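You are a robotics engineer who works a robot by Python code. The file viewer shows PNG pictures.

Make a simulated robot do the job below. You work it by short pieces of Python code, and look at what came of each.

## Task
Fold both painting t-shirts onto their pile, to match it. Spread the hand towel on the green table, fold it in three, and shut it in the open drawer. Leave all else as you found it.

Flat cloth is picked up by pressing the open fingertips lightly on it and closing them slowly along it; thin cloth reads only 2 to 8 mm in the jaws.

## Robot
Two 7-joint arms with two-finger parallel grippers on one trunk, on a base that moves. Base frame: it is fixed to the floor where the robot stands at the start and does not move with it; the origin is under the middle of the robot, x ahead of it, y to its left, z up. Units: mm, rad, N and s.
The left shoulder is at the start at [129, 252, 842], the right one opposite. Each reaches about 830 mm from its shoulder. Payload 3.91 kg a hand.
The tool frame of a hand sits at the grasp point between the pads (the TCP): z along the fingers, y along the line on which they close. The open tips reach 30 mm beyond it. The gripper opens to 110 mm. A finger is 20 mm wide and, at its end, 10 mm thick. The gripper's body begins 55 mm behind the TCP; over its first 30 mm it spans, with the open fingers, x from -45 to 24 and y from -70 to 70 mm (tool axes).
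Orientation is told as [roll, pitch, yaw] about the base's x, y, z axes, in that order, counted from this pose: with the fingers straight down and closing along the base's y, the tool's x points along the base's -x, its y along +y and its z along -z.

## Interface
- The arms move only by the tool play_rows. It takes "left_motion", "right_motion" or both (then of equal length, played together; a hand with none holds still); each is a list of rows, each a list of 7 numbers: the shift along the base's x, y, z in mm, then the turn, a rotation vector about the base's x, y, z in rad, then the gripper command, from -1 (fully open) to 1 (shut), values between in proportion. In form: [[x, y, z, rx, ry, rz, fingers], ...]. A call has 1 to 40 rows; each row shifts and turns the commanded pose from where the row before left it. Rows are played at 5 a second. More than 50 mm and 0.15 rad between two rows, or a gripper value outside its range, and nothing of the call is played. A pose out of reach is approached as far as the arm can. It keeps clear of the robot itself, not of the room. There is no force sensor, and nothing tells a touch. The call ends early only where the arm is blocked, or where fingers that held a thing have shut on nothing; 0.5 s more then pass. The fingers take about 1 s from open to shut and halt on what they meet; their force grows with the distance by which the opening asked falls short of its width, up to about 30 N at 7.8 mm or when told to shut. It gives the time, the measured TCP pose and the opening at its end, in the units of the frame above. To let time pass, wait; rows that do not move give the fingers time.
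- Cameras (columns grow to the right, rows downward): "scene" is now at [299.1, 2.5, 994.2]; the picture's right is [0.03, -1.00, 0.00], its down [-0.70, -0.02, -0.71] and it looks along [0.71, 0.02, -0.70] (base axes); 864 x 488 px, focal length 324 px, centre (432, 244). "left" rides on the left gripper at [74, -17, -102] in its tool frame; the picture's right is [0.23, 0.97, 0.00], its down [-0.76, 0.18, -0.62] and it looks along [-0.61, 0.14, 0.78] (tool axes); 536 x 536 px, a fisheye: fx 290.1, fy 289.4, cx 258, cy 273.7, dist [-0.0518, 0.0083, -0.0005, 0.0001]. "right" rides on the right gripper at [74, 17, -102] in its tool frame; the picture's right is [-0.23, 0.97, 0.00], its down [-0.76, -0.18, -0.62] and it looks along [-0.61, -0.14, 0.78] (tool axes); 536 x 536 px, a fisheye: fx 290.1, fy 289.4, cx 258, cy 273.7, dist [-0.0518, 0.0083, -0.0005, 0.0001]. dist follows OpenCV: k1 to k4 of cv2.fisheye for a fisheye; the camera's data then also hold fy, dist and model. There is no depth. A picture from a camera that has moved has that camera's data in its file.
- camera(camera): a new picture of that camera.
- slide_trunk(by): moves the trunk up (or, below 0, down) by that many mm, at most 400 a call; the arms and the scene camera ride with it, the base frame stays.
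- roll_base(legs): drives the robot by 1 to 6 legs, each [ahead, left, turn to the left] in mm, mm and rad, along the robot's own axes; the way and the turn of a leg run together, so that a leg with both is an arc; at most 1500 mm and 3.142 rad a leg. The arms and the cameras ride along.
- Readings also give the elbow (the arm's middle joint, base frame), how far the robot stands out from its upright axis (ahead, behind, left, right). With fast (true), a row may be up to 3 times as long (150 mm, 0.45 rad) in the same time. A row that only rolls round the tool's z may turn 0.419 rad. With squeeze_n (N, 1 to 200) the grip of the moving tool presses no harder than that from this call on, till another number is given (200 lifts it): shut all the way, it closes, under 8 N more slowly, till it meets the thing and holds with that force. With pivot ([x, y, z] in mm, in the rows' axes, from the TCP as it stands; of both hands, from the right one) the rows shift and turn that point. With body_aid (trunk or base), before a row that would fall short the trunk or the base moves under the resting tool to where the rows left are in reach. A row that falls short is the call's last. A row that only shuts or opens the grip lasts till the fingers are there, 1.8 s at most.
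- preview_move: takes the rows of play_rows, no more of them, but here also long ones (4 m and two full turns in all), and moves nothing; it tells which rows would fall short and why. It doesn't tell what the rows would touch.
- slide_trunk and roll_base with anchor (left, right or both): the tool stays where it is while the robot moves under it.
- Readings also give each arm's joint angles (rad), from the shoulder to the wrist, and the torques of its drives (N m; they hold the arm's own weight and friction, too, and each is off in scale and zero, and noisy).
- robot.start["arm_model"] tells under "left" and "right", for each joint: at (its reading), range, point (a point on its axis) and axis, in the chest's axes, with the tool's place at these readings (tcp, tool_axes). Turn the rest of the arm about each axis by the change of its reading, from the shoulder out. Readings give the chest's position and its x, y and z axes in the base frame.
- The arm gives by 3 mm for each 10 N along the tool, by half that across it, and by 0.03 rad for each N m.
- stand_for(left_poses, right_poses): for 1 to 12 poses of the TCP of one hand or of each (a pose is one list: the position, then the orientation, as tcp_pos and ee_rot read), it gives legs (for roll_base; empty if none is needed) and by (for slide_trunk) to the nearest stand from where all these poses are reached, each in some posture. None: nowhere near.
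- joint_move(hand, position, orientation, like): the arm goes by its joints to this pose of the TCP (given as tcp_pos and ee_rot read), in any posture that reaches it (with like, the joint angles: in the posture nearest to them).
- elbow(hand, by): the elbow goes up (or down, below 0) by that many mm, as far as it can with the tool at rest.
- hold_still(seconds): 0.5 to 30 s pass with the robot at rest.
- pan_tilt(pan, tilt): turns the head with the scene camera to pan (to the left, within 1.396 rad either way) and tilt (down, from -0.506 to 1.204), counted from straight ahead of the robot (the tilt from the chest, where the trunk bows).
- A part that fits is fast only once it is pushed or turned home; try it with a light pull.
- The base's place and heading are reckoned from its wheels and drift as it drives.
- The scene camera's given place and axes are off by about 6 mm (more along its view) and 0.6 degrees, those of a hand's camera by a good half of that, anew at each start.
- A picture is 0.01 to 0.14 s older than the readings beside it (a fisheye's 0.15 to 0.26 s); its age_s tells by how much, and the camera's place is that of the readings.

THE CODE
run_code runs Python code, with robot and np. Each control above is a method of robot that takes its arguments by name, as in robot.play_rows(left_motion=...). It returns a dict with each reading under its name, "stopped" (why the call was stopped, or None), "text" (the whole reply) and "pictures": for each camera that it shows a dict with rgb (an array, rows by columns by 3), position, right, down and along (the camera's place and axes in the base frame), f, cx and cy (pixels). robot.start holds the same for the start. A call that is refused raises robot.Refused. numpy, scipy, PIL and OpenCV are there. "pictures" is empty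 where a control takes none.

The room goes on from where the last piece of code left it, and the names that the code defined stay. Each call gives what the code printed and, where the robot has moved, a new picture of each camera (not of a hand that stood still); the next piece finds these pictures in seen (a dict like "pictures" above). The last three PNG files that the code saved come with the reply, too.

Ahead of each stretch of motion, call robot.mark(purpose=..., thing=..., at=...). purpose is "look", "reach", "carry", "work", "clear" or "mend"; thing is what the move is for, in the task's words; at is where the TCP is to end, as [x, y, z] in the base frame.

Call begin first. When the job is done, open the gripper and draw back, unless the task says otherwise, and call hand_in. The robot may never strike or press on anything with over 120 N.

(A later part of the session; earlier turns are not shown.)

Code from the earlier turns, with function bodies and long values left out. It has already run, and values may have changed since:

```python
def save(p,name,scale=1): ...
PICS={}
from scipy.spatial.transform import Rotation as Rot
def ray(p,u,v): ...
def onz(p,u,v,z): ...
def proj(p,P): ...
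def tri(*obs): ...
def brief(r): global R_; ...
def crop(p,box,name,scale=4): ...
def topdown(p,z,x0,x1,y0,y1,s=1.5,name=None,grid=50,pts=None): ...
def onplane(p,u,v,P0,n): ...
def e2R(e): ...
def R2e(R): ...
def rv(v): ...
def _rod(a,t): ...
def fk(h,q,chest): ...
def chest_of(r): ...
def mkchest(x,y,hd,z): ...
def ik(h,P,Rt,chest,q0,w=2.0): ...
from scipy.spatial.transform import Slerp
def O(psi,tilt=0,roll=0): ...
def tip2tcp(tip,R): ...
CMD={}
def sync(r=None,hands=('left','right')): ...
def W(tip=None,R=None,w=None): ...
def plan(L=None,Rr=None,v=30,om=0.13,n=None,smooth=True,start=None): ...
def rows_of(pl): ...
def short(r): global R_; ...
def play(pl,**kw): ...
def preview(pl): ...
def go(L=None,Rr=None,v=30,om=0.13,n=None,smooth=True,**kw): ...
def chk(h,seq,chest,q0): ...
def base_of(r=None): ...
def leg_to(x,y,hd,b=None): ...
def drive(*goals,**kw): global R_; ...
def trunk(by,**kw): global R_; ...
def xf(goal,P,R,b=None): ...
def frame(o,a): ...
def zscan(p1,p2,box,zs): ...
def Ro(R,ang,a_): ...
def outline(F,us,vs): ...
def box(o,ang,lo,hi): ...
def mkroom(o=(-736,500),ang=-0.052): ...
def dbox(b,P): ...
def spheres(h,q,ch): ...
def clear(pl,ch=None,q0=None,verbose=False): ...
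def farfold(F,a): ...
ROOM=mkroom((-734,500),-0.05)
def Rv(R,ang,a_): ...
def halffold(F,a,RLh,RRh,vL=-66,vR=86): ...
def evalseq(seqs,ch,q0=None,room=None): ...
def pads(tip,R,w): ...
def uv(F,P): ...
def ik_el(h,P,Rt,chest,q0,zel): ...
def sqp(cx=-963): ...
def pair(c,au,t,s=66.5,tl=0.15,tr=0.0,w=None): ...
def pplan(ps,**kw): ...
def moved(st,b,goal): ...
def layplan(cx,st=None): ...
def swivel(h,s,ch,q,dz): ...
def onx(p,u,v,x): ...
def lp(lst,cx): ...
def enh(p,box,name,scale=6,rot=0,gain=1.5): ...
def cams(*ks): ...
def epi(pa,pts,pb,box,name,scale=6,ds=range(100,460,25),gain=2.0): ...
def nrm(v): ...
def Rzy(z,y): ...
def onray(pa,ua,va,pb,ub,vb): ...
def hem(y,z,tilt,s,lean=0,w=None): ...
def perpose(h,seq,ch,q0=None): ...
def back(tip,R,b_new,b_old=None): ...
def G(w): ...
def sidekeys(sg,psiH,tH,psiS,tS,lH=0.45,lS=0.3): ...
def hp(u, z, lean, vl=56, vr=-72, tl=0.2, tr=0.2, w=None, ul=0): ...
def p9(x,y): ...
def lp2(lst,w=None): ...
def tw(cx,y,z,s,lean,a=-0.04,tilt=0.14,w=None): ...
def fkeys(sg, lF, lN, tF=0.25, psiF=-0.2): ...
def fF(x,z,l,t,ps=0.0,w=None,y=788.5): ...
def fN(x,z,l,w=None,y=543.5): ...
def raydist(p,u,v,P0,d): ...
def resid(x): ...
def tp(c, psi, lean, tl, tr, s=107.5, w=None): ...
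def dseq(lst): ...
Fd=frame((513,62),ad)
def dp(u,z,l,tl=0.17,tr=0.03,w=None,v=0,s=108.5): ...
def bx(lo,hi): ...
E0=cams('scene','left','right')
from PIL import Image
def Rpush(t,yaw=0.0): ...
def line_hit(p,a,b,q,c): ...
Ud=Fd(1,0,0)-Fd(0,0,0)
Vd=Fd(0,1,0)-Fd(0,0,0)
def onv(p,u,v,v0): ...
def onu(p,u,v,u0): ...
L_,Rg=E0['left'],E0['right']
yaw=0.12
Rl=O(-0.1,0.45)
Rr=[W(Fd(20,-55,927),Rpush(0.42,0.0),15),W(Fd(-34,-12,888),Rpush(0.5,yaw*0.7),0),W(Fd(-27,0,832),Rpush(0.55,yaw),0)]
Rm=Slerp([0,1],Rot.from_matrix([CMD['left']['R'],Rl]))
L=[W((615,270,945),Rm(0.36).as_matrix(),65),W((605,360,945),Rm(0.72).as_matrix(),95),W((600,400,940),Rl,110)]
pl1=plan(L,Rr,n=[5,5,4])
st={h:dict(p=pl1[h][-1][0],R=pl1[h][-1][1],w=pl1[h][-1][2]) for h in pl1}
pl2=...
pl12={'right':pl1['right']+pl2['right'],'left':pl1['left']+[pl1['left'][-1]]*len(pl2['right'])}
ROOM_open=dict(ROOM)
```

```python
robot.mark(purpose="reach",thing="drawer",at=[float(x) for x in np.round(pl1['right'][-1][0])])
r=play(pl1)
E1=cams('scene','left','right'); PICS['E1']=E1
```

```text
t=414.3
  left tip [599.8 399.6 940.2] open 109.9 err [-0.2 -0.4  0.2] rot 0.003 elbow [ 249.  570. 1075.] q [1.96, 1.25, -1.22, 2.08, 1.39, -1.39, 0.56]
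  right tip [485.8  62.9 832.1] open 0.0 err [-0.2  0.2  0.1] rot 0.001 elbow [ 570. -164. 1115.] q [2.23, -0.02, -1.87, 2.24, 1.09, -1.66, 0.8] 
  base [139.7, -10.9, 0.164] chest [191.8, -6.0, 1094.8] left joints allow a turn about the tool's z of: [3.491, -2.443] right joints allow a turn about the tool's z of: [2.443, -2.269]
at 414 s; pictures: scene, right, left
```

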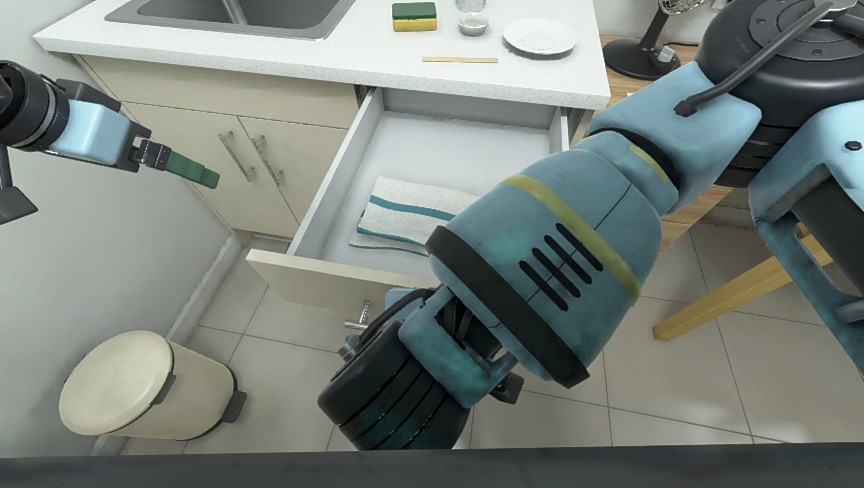

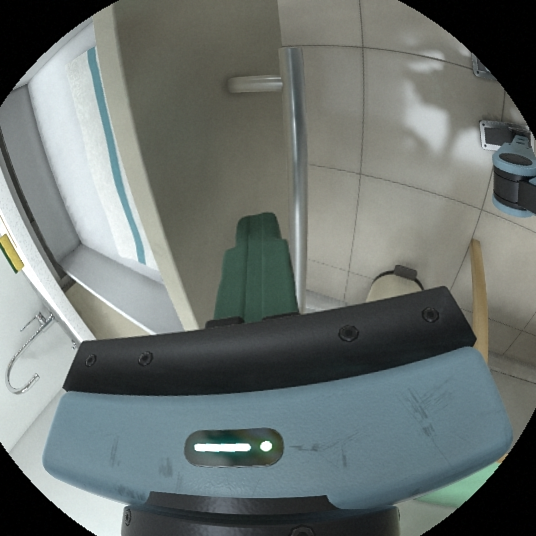

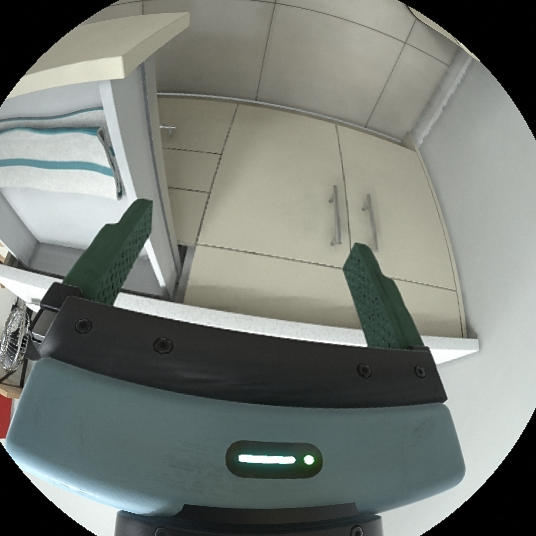

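```python
enh(E1['scene'],(20,20,390,140),'/tmp/a.png',scale=4,gain=1.0)
enh(E1['left'],(100,0,260,320),'/tmp/b.png',scale=4,gain=1.2)
enh(E1['left'],(310,160,500,370),'/tmp/c.png',scale=5,gain=1.0)
```

```text
at 414 s; pictures: a.png, b.png, c.png
```

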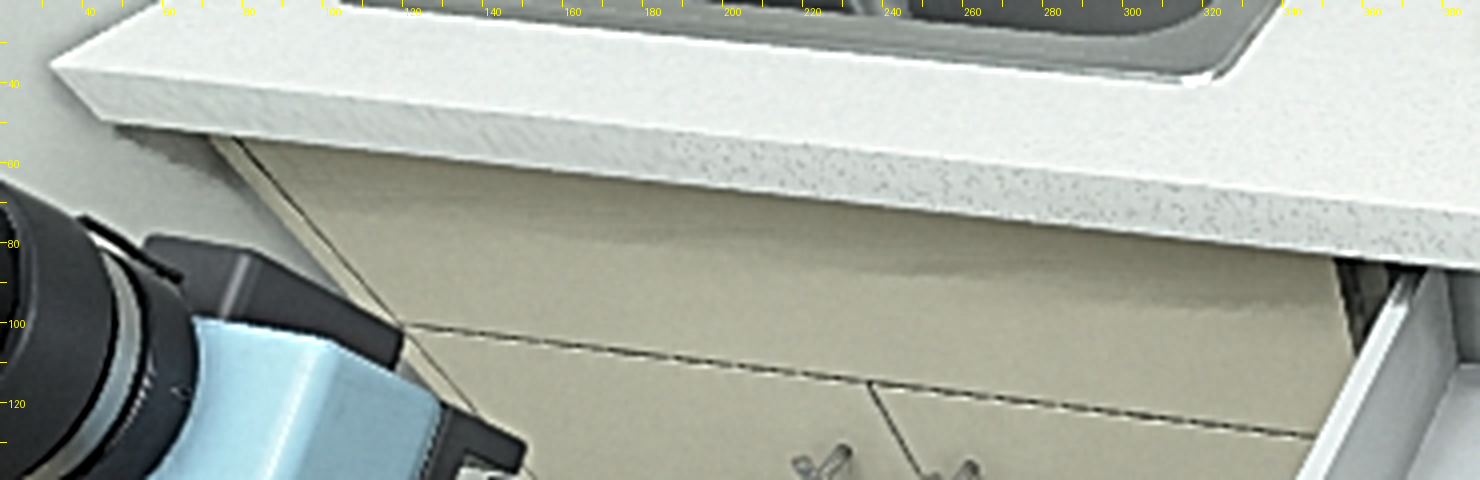

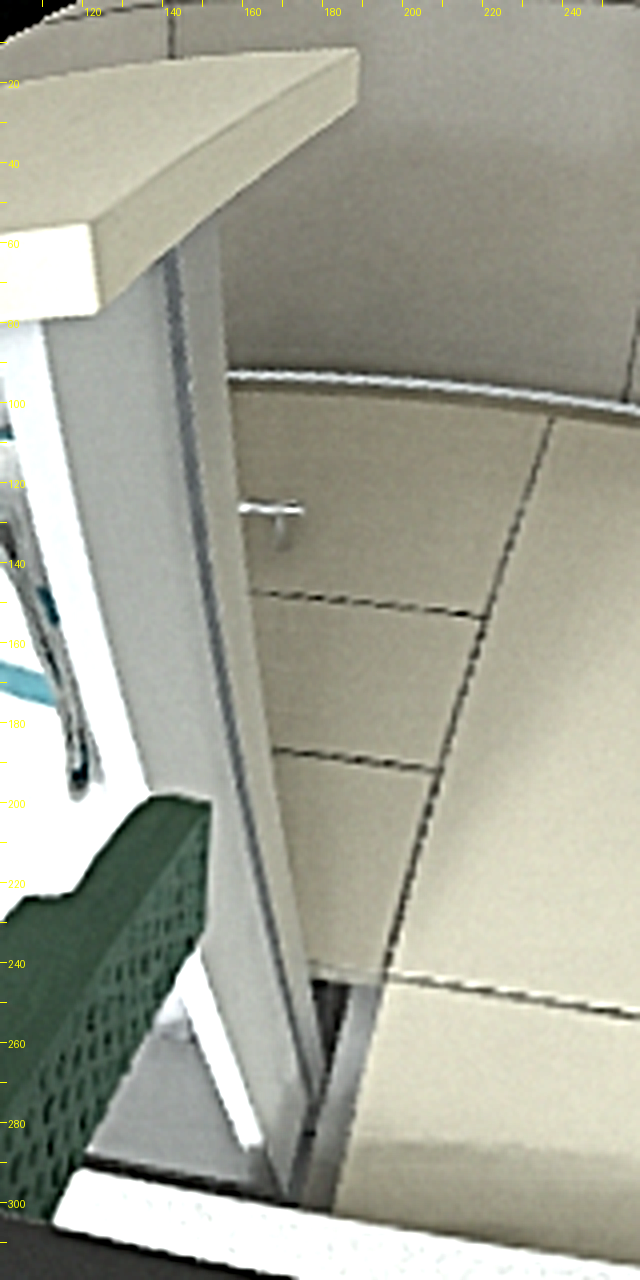

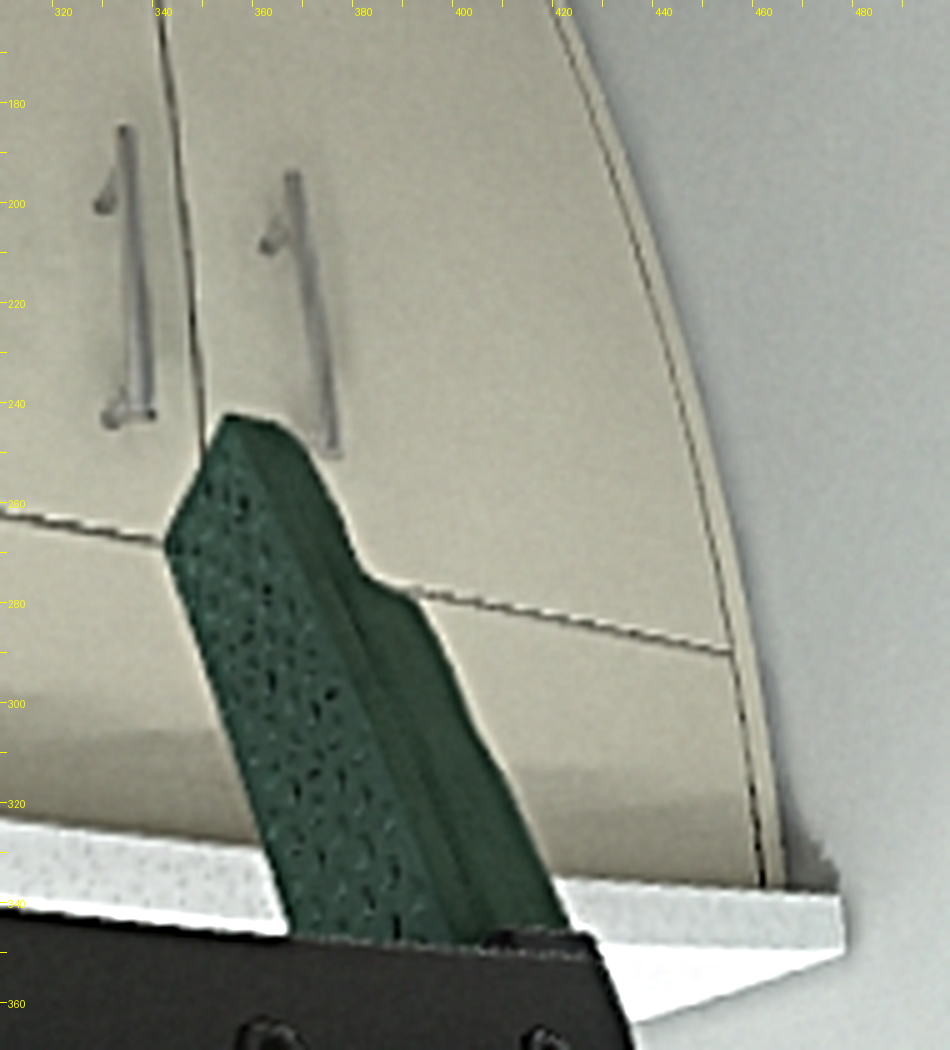

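```python
S_,L_=E1['scene'],E1['left']
def t3(nm,*o):
    X,e=tri(*o); print(nm,np.round(np.r_[uv(Fd,X),X[2]]),np.round(e,1))
t3('counter top corner',(S_,32,35.3),(L_,478.5,349.8))
t3('counter bottom corner',(S_,45,49.3),(L_,477,338.8))
t3('seam left end',(S_,119.5,100.3),(L_,456,290))
t3('post r up',(S_,231,132),(L_,331.5,243.5))
t3('post r up (E0)',(E0['left'],129.5,287),(L_,331.5,243.5))
t3('post r low (E0)',(E0['left'],155.5,257.5),(L_,330,201))
t3('post l low (E0)',(E0['left'],158.5,282),(L_,363,209))
t3('panel TL outer',(S_,246.5,257.5),(L_,122.3,55))
t3('panel TL inner',(S_,250.5,249),(L_,124,78))
t3('panel BL outer',(S_,285,301),(L_,189,11.5))
X=line_hit(S_,(352.5,84),(358,108),L_,(195.5,242.5)); print('false front BR corner',np.round(np.r_[uv(Fd,X),X[2]]))
X=line_hit(S_,(237,114.5),(346,128.5),L_,(195.5,242.5)); print('false front BR corner (seam)',np.round(np.r_[uv(Fd,X),X[2]]))
X=line_hit(E0['left'],(41.5,227),(62,211.5),L_,(195.5,242.5)); print('false front BR corner (E0 left)',np.round(np.r_[uv(Fd,X),X[2]]))
X=line_hit(E0['left'],(96.5,223),(116,305),L_,(255,252.5)); print('seam (E0 left)',np.round(np.r_[uv(Fd,X),X[2]]))
for c in [(118,291.5),(182,302)]:
    X=line_hit(S_,(375,86.5),(542.5,104.5),L_,c); print('counter bottom edge',np.round(np.r_[uv(Fd,X),X[2]]))
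```

```text
counter top corner [384. 875. 926.] [4.2 4.2]
counter bottom corner [377. 866. 902.] [4.5 4.5]
seam left end [415. 849. 768.] [1. 1.]
post r up [310. 470. 794.] [10.2 10.2]
post r up (E0) [467. 530. 674.] [0.3 0.3]
post r low (E0) [472. 534. 543.] [0.1 0.1]
post l low (E0) [471. 626. 545.] [0.3 0.3]
panel TL outer [ 11. 241. 864.] [3.6 3.6]
panel TL inner [ 26. 242. 866.] [5.6 5.6]
panel BL outer [ 11. 241. 722.] [4.3 4.3]
false front BR corner [456. 241. 732.]
false front BR corner (seam) [468. 239. 725.]
false front BR corner (E0 left) [463. 239. 728.]
seam (E0 left) [480. 364. 721.]
counter bottom edge [420. 125. 874.]
counter bottom edge [425. 246. 871.]
at 414 s; pictures: none, as the robot has not moved
```

```python
pl2=plan(None,[W(Fd(10,0,828),Rpush(0.58,0.12)),W(Fd(65,0,828),Rpush(0.68,0.13)),W(Fd(375,-8,828),Rpush(1.3,0.22)),W(Fd(428,-10,828),Rpush(1.38,0.24))],n=[4,4,15,5])
rr=preview(pl2)
st={'right':dict(p=pl2['right'][-1][0],R=pl2['right'][-1][1],w=0)}
pl3=plan(None,[W(Fd(482,-10,828),Rpush(1.38,0.24))],n=[6],start=st)
rr=preview({'right':pl2['right']+pl3['right']})
for k in ('panel','wl','wr','dfloor'): ROOM.pop(k)
ROOM['counter']=(ROOM['counter'][0],ROOM['counter'][1],np.array([420.,-270,868]),np.array([1100.,1000,906]))
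clear(pl2); clear({'right':pl2['right']+pl3['right']})
print([round(float(uv(Fd,p+30*R[:,2])[0])) for p,R,w in pl2['right']])
```

```text
preview(28 rows): every row is in reach
preview(34 rows): every row is in reach
left ik err 0.0 end q [1.96, 1.25, -1.22, 2.08, 1.39, -1.39, 0.56] elbow [ 249.  570. 1075.] {}
right ik err 0.0 end q [2.05, 0.1, -2.27, 1.07, 0.0, -0.87, 0.69] elbow [ 578. -208. 1045.] {'counter': (59, 'body', 27)}
arm-arm (181, 'upper', 'wrist', 0)
left ik err 0.0 end q [1.96, 1.25, -1.22, 2.08, 1.39, -1.39, 0.56] elbow [ 249.  570. 1075.] {}
right ik err 0.0 end q [1.95, -0.02, -2.27, 0.64, 0.01, -0.6, 0.69] elbow [ 565. -171. 1013.] {'counter': (5, 'body', 33)}
arm-arm (181, 'upper', 'wrist', 0)
[-19, -11, -1, 10, 22, 35, 50, 65, 82, 101, 121, 143, 166, 189, 213, 237, 260, 283, 304, 325, 344, 360, 375, 388, 399, 410, 419, 428]
at 414 s; pictures: scene
```

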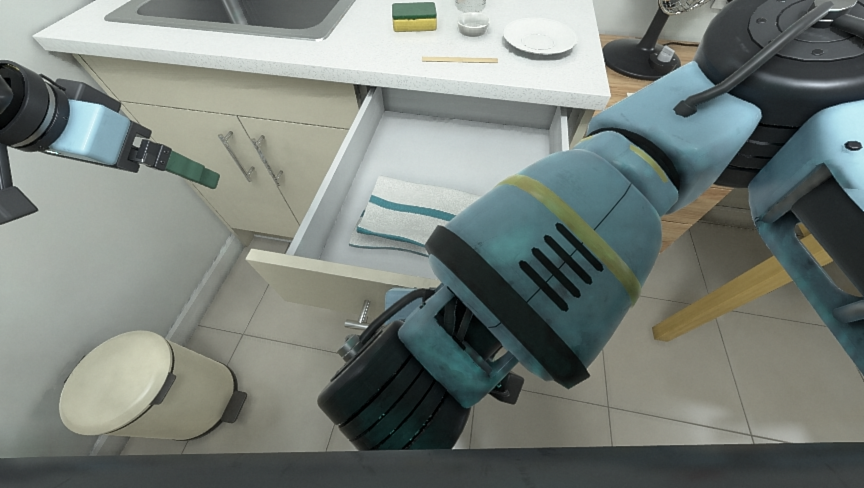

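```python
robot.mark(purpose="work",thing="drawer",at=[float(x) for x in np.round(Fd(465,-10,828)-30*Rpush(1.38,0.24)[:,2])])
r=play(pl2)
print(r['right_joint torques'])
E2=cams('scene','left','right'); PICS['E2']=E2
enh(E2['left'],(100,160,260,330),'/tmp/b.png',scale=6,gain=1.2)
enh(E2['scene'],(320,50,620,230),'/tmp/a.png',scale=4,gain=1.0)
```

```text
t=420.3
  left tip [599.7 399.8 940.2] open 109.9 err [-0.3 -0.2  0.2] rot 0.003 elbow [ 248.  570. 1076.] q [1.96, 1.25, -1.23, 2.08, 1.39, -1.39, 0.56]
  right tip [939.4  41.6 828. ] open 0.0 err [-1.1  0.3  0.1] rot 0.006 elbow [ 577. -221. 1031.] q [1.99, 0.14, -2.14, 1.07, -0.05, -0.87, 0.59] 
  base [139.8, -10.9, 0.164] chest [191.7, -5.9, 1095.6] right joints allow a turn about the tool's z of: [4.189, -3.84]
[22.99, 2.13, 7.6, -1.98, -0.89, -0.59, -0.2]
at 420 s; pictures: scene, right, b.png, a.png
```

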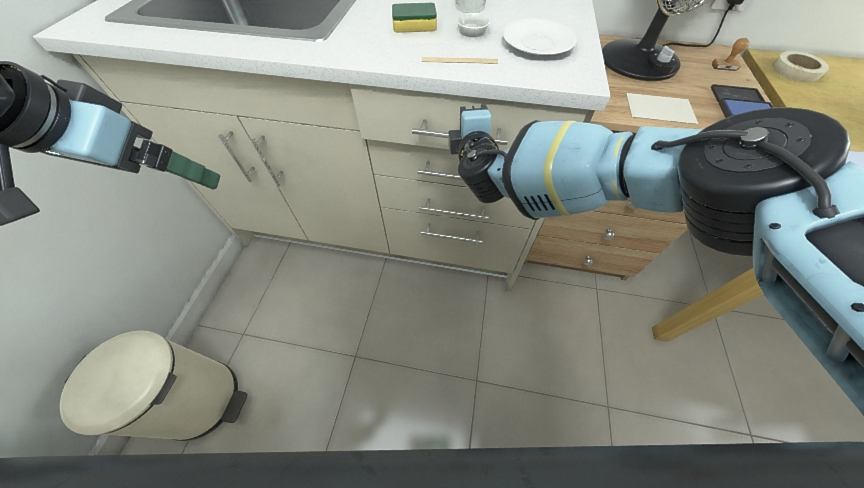

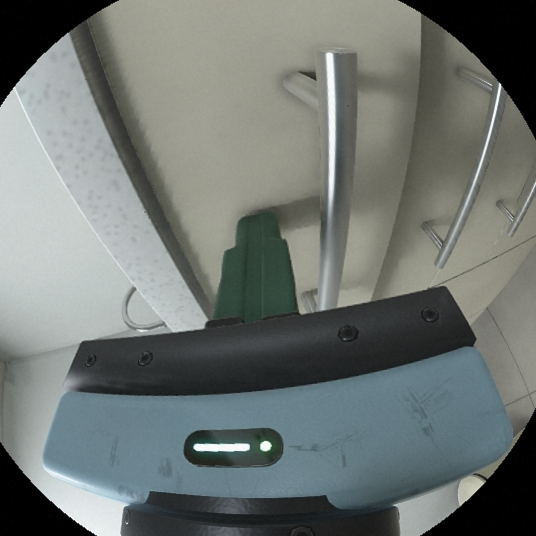

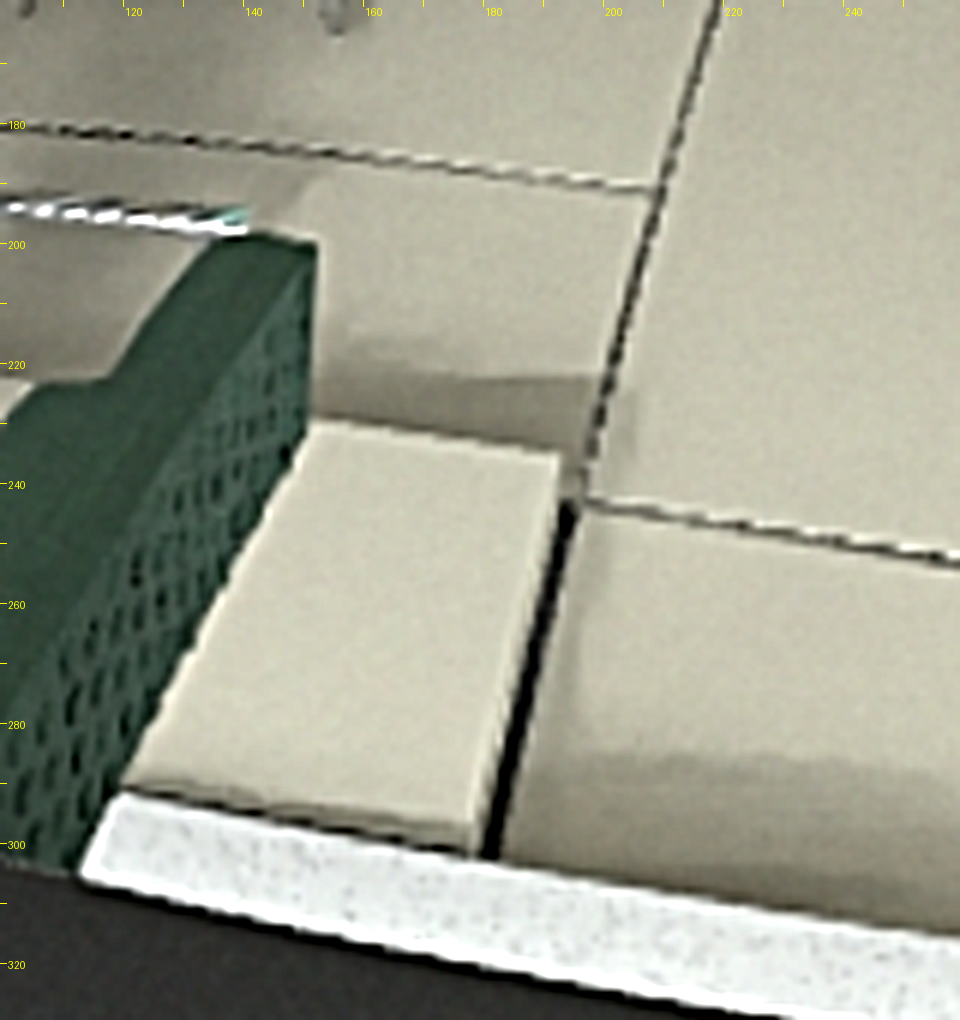

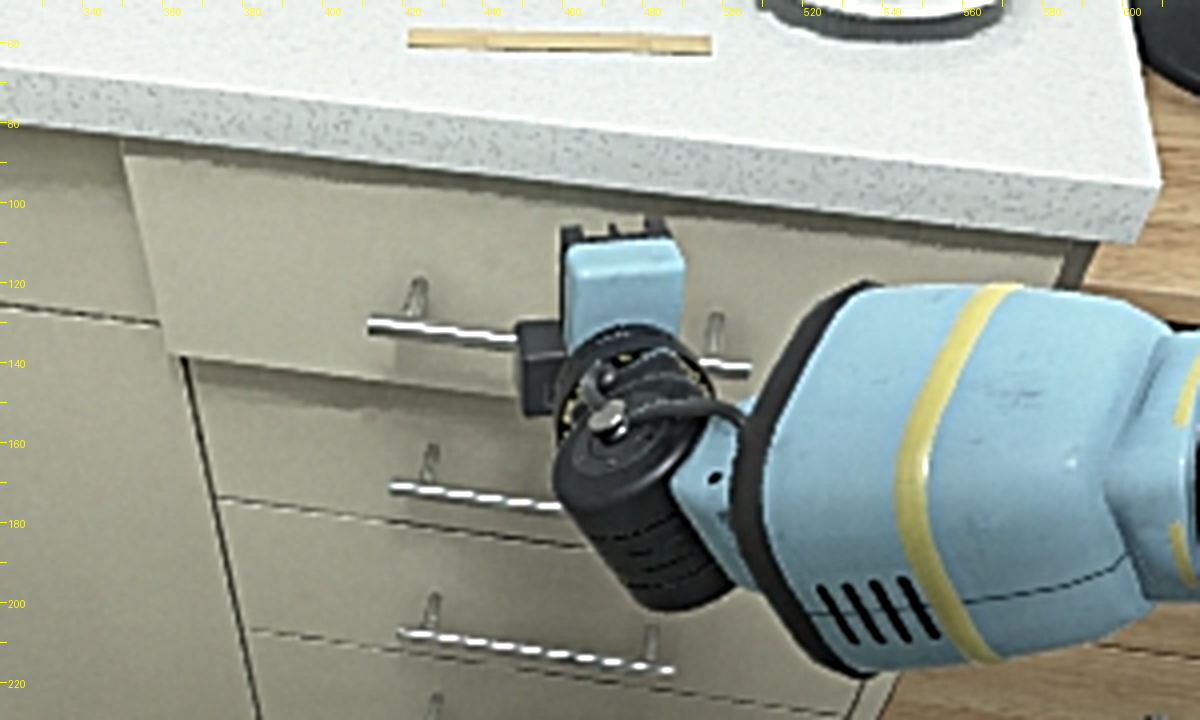

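```python
S_,L_=E2['scene'],E2['left']
for nm,p,a,b in [('scene',S_,(361,137.7),(364.5,130.4)),('left',L_,(190,234.5),(195.5,243.4))]:
    A=uv(Fd,onz(p,*a,728)); B=uv(Fd,onz(p,*b,728)); print(nm,np.round(A,1),np.round(B,1),np.round(B-A,1))
```

```text
scene [438.6 242.1] [467.1 242.1] [28.5 -0. ]
left [434.9 230.4] [466.5 239.8] [31.6  9.4]
at 420 s; pictures: none, as the robot has not moved
```

```python
pl3=plan(None,[W(Fd(450,-10,828),Rpush(1.38,0.24)),W(Fd(462,-10,828))],n=[3,4])
r=play(pl3)
print(r['right_joint torques'])
E3=cams('scene','left','right'); PICS['E3']=E3
enh(E3['left'],(100,160,260,330),'/tmp/b.png',scale=6,gain=1.2)
enh(E3['scene'],(320,50,620,230),'/tmp/a.png',scale=4,gain=1.0)
```

```text
t=421.9
  left tip [598.  399.1 941.3] open 109.9 err [-2.  -0.9  1.3] rot 0.003 elbow [ 248.  570. 1076.] q [1.96, 1.25, -1.23, 2.08, 1.39, -1.39, 0.56]
  right tip [967.6  39.7 828.5] open 0.0 err [-7.  -0.7  0.4] rot 0.004 elbow [ 572. -202. 1017.] q [1.95, 0.08, -2.12, 0.87, -0.07, -0.74, 0.59] 
  base [139.5, -11.0, 0.164] chest [189.6, -6.4, 1095.9] right joints allow a turn about the tool's z of: [4.189, -3.84]
[26.35, 1.63, 7.51, -4.29, -1.21, -0.31, -0.26]
at 422 s; pictures: scene, right, b.png, a.png
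```

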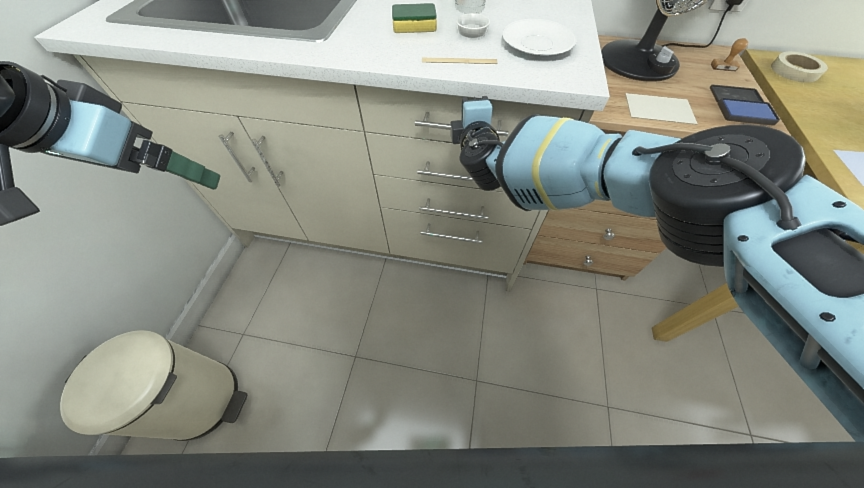

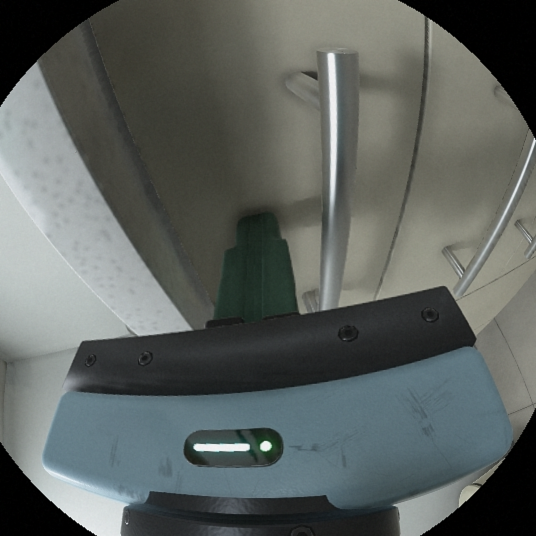

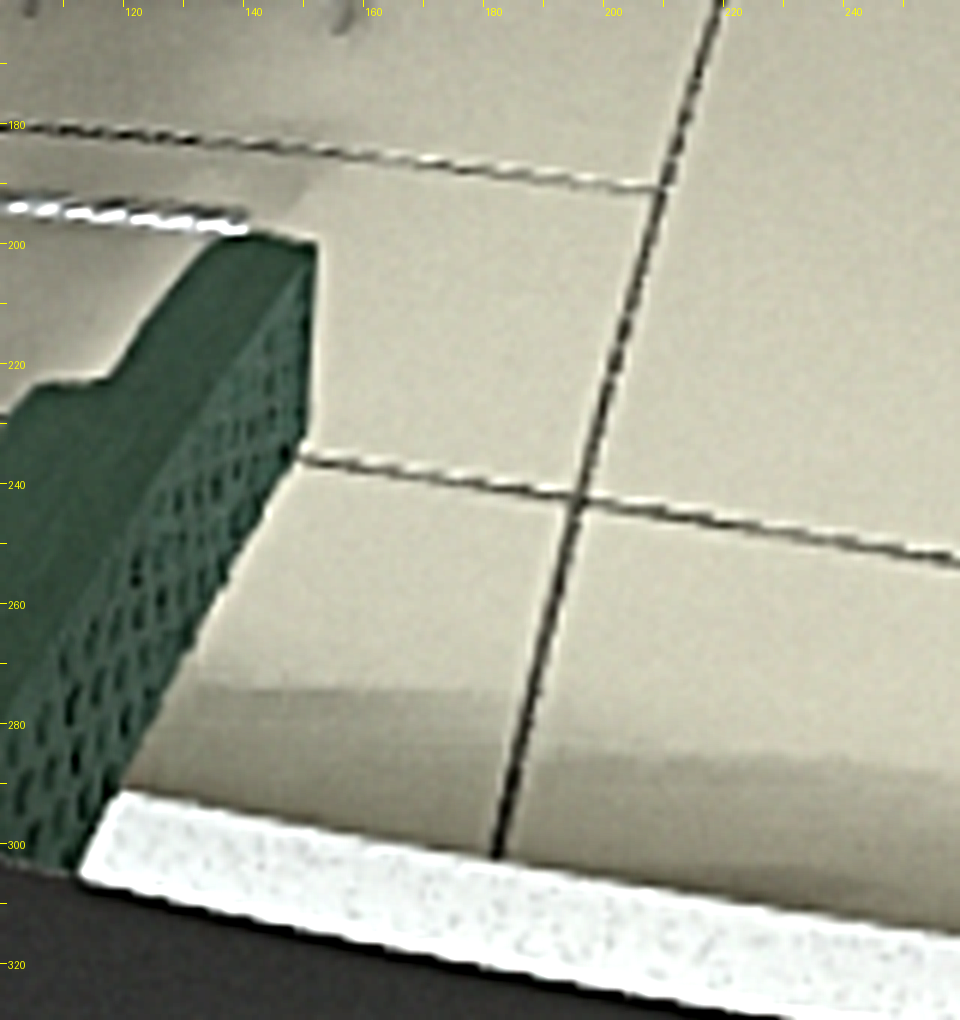

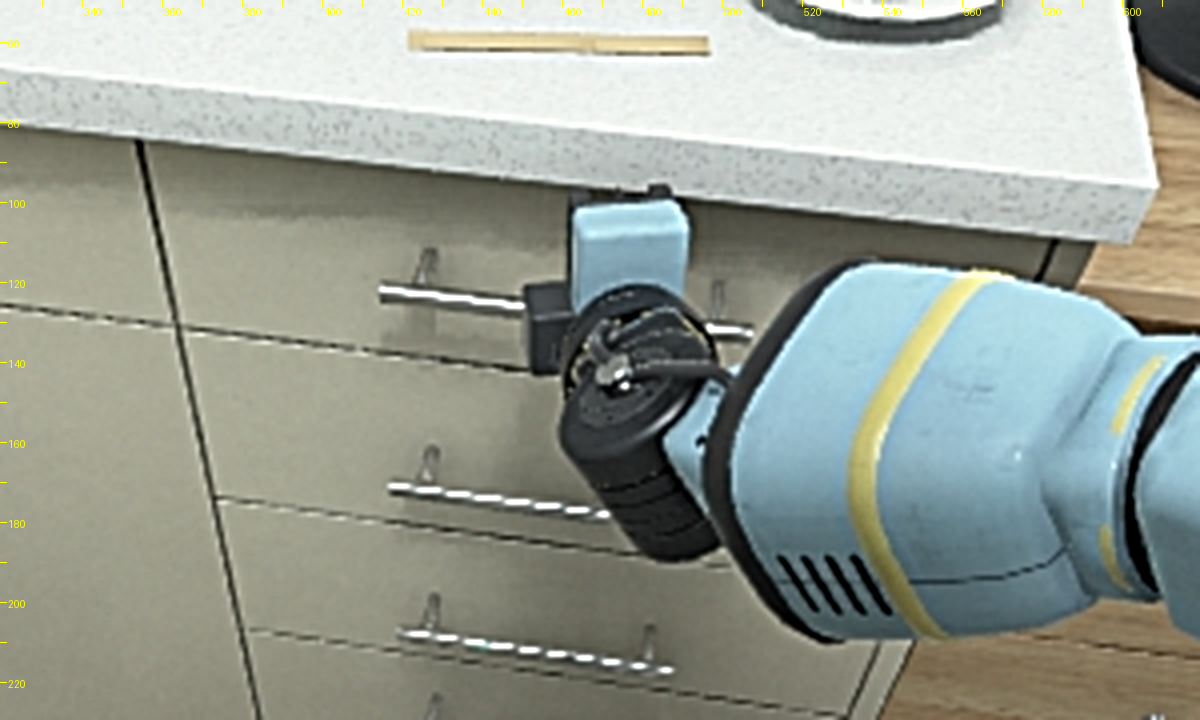

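```python
pl4=plan(None,[W(Fd(435,-10,829),Rpush(1.38,0.24),0),W(Fd(365,-20,838),Rpush(1.3,0.22),0),W(Fd(150,-170,880),Rpush(0.85,0.1),110)],n=[3,3,9])
rr=preview(pl4); clear(pl4)
if 'every row' in rr['text']:
    robot.mark(purpose="clear",thing="drawer",at=[float(x) for x in np.round(pl4['right'][-1][0])])
    r=play(pl4)
    E4=cams('scene','left','right'); PICS['E4']=E4
    enh(E4['left'],(100,160,260,330),'/tmp/b.png',scale=5,gain=1.2)
    enh(E4['scene'],(320,50,620,230),'/tmp/a.png',scale=4,gain=1.0)
```

```text
preview(15 rows): every row is in reach
left ik err 0.0 end q [1.96, 1.25, -1.23, 2.08, 1.39, -1.39, 0.56] elbow [ 247.  569. 1076.] {}
right ik err 0.0 end q [2.38, 0.71, -2.1, 2.41, 0.61, -1.45, 0.41] elbow [ 538. -406. 1143.] {'counter': (30, 'body', 0)}
arm-arm (314, 'body', 'wrist', 7)
t=425.9
  left tip [599.7 399.9 940.5] open 109.9 err [-0.3 -0.1  0.5] rot 0.003 elbow [ 248.  570. 1076.] q [1.96, 1.25, -1.23, 2.08, 1.39, -1.39, 0.56]
  right tip [ 659.3 -111.5  881.3] open 109.6 err [0.6 0.2 1.3] rot 0.003 elbow [ 540. -404. 1147.] q [2.4, 0.71, -2.11, 2.42, 0.62, -1.45, 0.41] 
  base [139.7, -10.9, 0.164] chest [192.0, -5.9, 1094.9] right joints allow a turn about the tool's z of: [4.538, -3.84]
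at 426 s; pictures: scene, right, b.png, a.png
```

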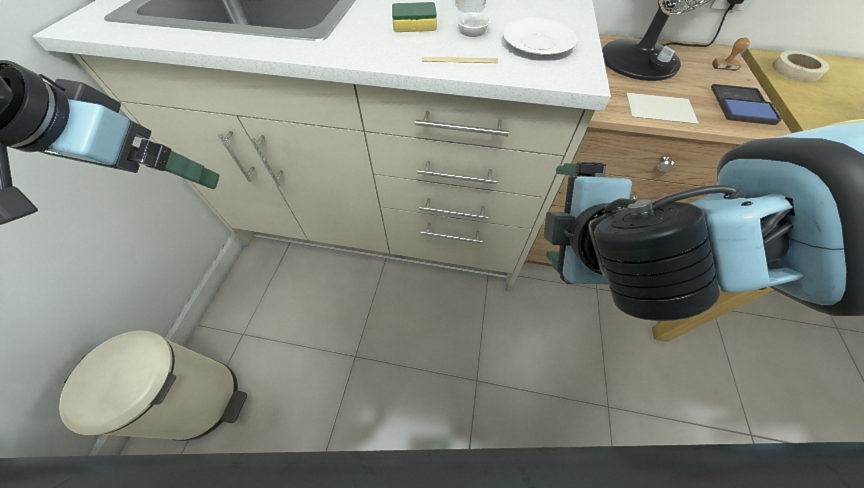

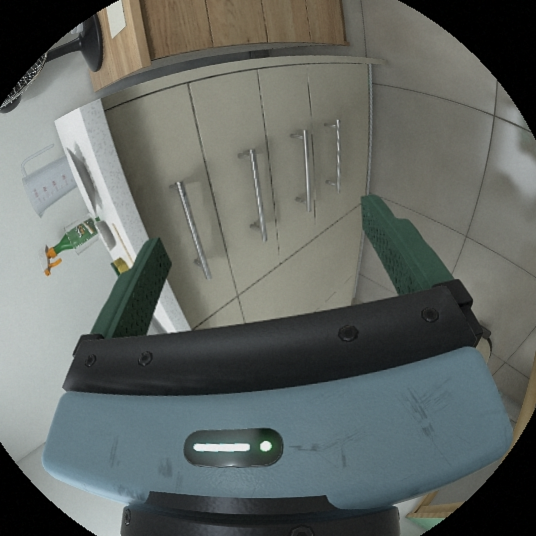

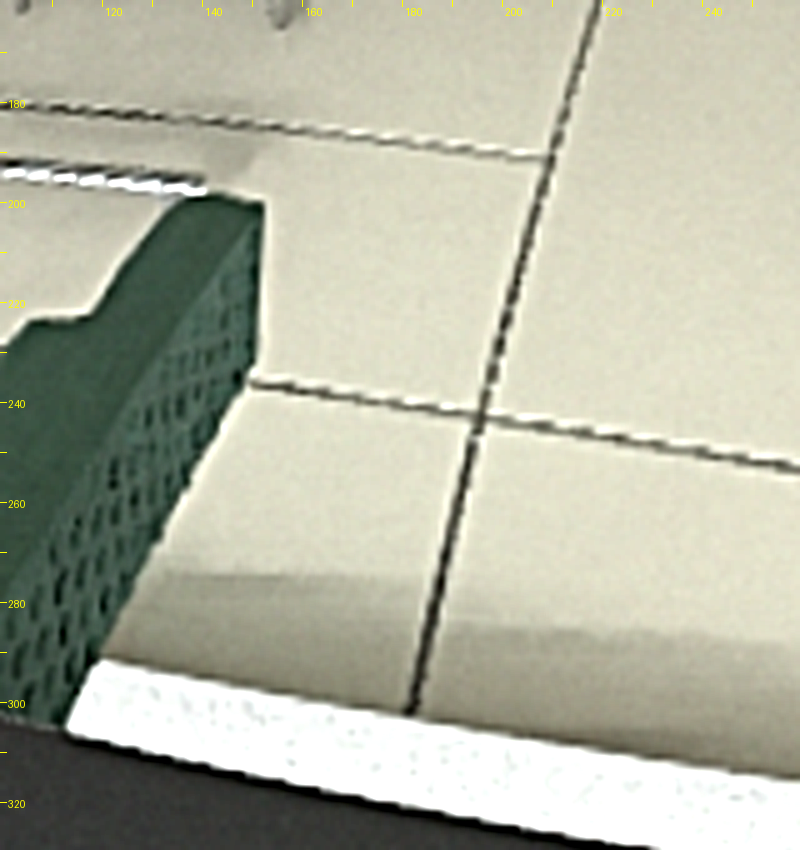

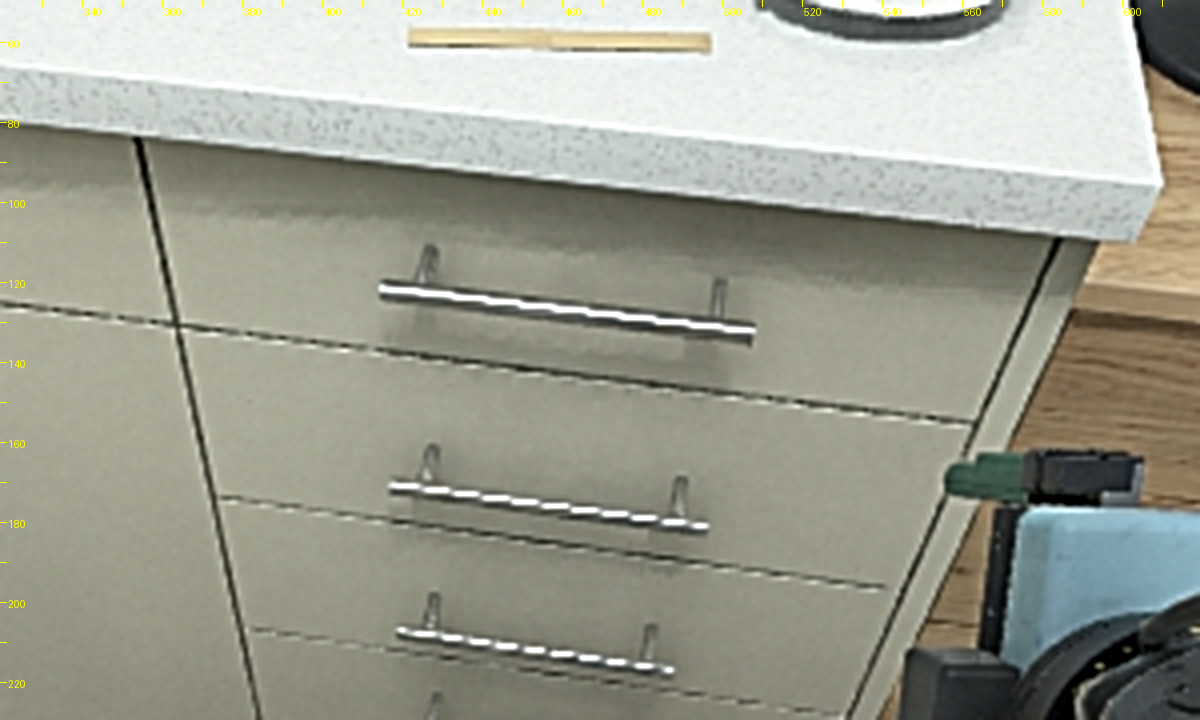

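```python
ks=list(PICS.keys()); print(ks[-45:])
cand=[]
for k in ks:
    v=PICS[k]
    p=v.get('scene') if isinstance(v,dict) and 'rgb' not in v else (v if isinstance(v,dict) else None)
    if p is None or 'rgb' not in p or p['rgb'].shape[1]!=864: continue
    a=p['rgb'].astype(int); blue=((a[...,2]-a[...,0]>45)&(a[...,2]-a[...,1]>25)).sum()
    cand.append((k,int(blue),np.round(p['position']).tolist(),np.round(p['along'],2).tolist()))
for c in cand[-40:]: print(c)
```

```text
['B', 'D', 'E', 'P1', 'Q3', 'Bl', 'Bf', 'b0', 'b1', 'b2', 'b3', 'b4', 'b5', 'b6', 'b7', 'b8', 'b9', 'b10', 'b11', 'b12', 'b13', 'b14', 'T0', 'T1', 'T2', 'T3', 'T4', 'T5', 'T6', 'T7', 'T8', 'T9', 'D1', 'D2', 'D3', 'D4', 'D5', 'D6', 'D7', 'D8', 'E0', 'E1', 'E2', 'E3', 'E4']
('Q3', 19788, [-742.0, 361.0, 1378.0], [-0.28, 0.6, -0.75])
('Bl', 17920, [-160.0, 319.0, 1378.0], [0.23, 0.62, -0.75])
('b0', 40329, [-406.0, 452.0, 1251.0], [0.03, 0.56, -0.83])
('b1', 14968, [-406.0, 452.0, 1250.0], [0.03, 0.56, -0.83])
('b2', 14023, [-401.0, 431.0, 1251.0], [0.2, 0.52, -0.83])
('b3', 20112, [-438.0, 430.0, 1251.0], [0.2, 0.52, -0.83])
('b4', 25813, [-438.0, 430.0, 1252.0], [0.2, 0.52, -0.83])
('b5', 31056, [-437.0, 430.0, 1250.0], [0.2, 0.52, -0.83])
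('b6', 33599, [-387.0, 434.0, 1250.0], [0.21, 0.52, -0.83])
('b7', 7906, [-388.0, 434.0, 1250.0], [0.21, 0.52, -0.83])
('b8', 22581, [-415.0, 452.0, 1250.0], [0.07, 0.55, -0.83])
('b9', 23262, [-422.0, 396.0, 1372.0], [0.07, 0.55, -0.83])
('b10', 15635, [-422.0, 396.0, 1372.0], [0.07, 0.55, -0.83])
('b11', 18497, [-742.0, 352.0, 1373.0], [-0.18, 0.53, -0.83])
('b12', 17356, [-741.0, 351.0, 1373.0], [-0.18, 0.53, -0.83])
('b13', 18091, [-741.0, 352.0, 1373.0], [-0.18, 0.53, -0.83])
('b14', 18762, [-742.0, 352.0, 1373.0], [-0.18, 0.53, -0.83])
('T0', 10566, [-35.0, 334.0, 1373.0], [0.03, 0.56, -0.83])
('T1', 941, [-32.0, 382.0, 1282.0], [0.03, 0.56, -0.83])
('T2', 939, [-32.0, 382.0, 1282.0], [0.03, 0.56, -0.83])
('T3', 965, [-32.0, 382.0, 1282.0], [0.03, 0.56, -0.83])
('T4', 0, [-90.0, 354.0, 1237.0], [0.23, 0.51, -0.83])
('T5', 0, [-90.0, 354.0, 1237.0], [0.23, 0.51, -0.83])
('T6', 0, [-222.0, 357.0, 1237.0], [0.23, 0.51, -0.83])
('T7', 0, [-223.0, 357.0, 1237.0], [0.23, 0.51, -0.83])
('T8', 0, [-222.0, 357.0, 1238.0], [0.23, 0.51, -0.83])
('T9', 0, [-223.0, 357.0, 1238.0], [0.23, 0.51, -0.83])
('D1', 0, [340.0, 18.0, 1238.0], [0.55, 0.09, -0.83])
('D2', 10, [340.0, 18.0, 1238.0], [0.55, 0.09, -0.83])
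('D3', 8, [340.0, 18.0, 1237.0], [0.55, 0.09, -0.83])
('D4', 0, [340.0, 18.0, 1238.0], [0.55, 0.09, -0.83])
('D5', 0, [340.0, 18.0, 1239.0], [0.55, 0.09, -0.83])
('D6', 507, [340.0, 18.0, 1239.0], [0.55, 0.09, -0.83])
('D7', 234, [340.0, 18.0, 1237.0], [0.55, 0.09, -0.83])
('D8', 0, [340.0, 18.0, 1238.0], [0.55, 0.09, -0.83])
('E0', 0, [340.0, 18.0, 1238.0], [0.55, 0.09, -0.83])
('E1', 0, [340.0, 18.0, 1237.0], [0.55, 0.09, -0.83])
('E2', 350, [340.0, 18.0, 1238.0], [0.55, 0.09, -0.83])
('E3', 589, [337.0, 18.0, 1238.0], [0.55, 0.09, -0.83])
('E4', 598, [340.0, 18.0, 1237.0], [0.55, 0.09, -0.83])
at 426 s; pictures: none, as the robot has not moved
```

```python
def getp(k):
    v=PICS[k]; return v['scene'] if 'rgb' not in v else v
for k in ('b14','Q3','T7'):
    im=Image.fromarray(getp(k)['rgb']); im.resize((im.width*2,im.height*2),Image.LANCZOS).save(f'/tmp/v_{k}.png')
```

```text
at 426 s; pictures: v_b14.png, v_Q3.png, v_T7.png
```

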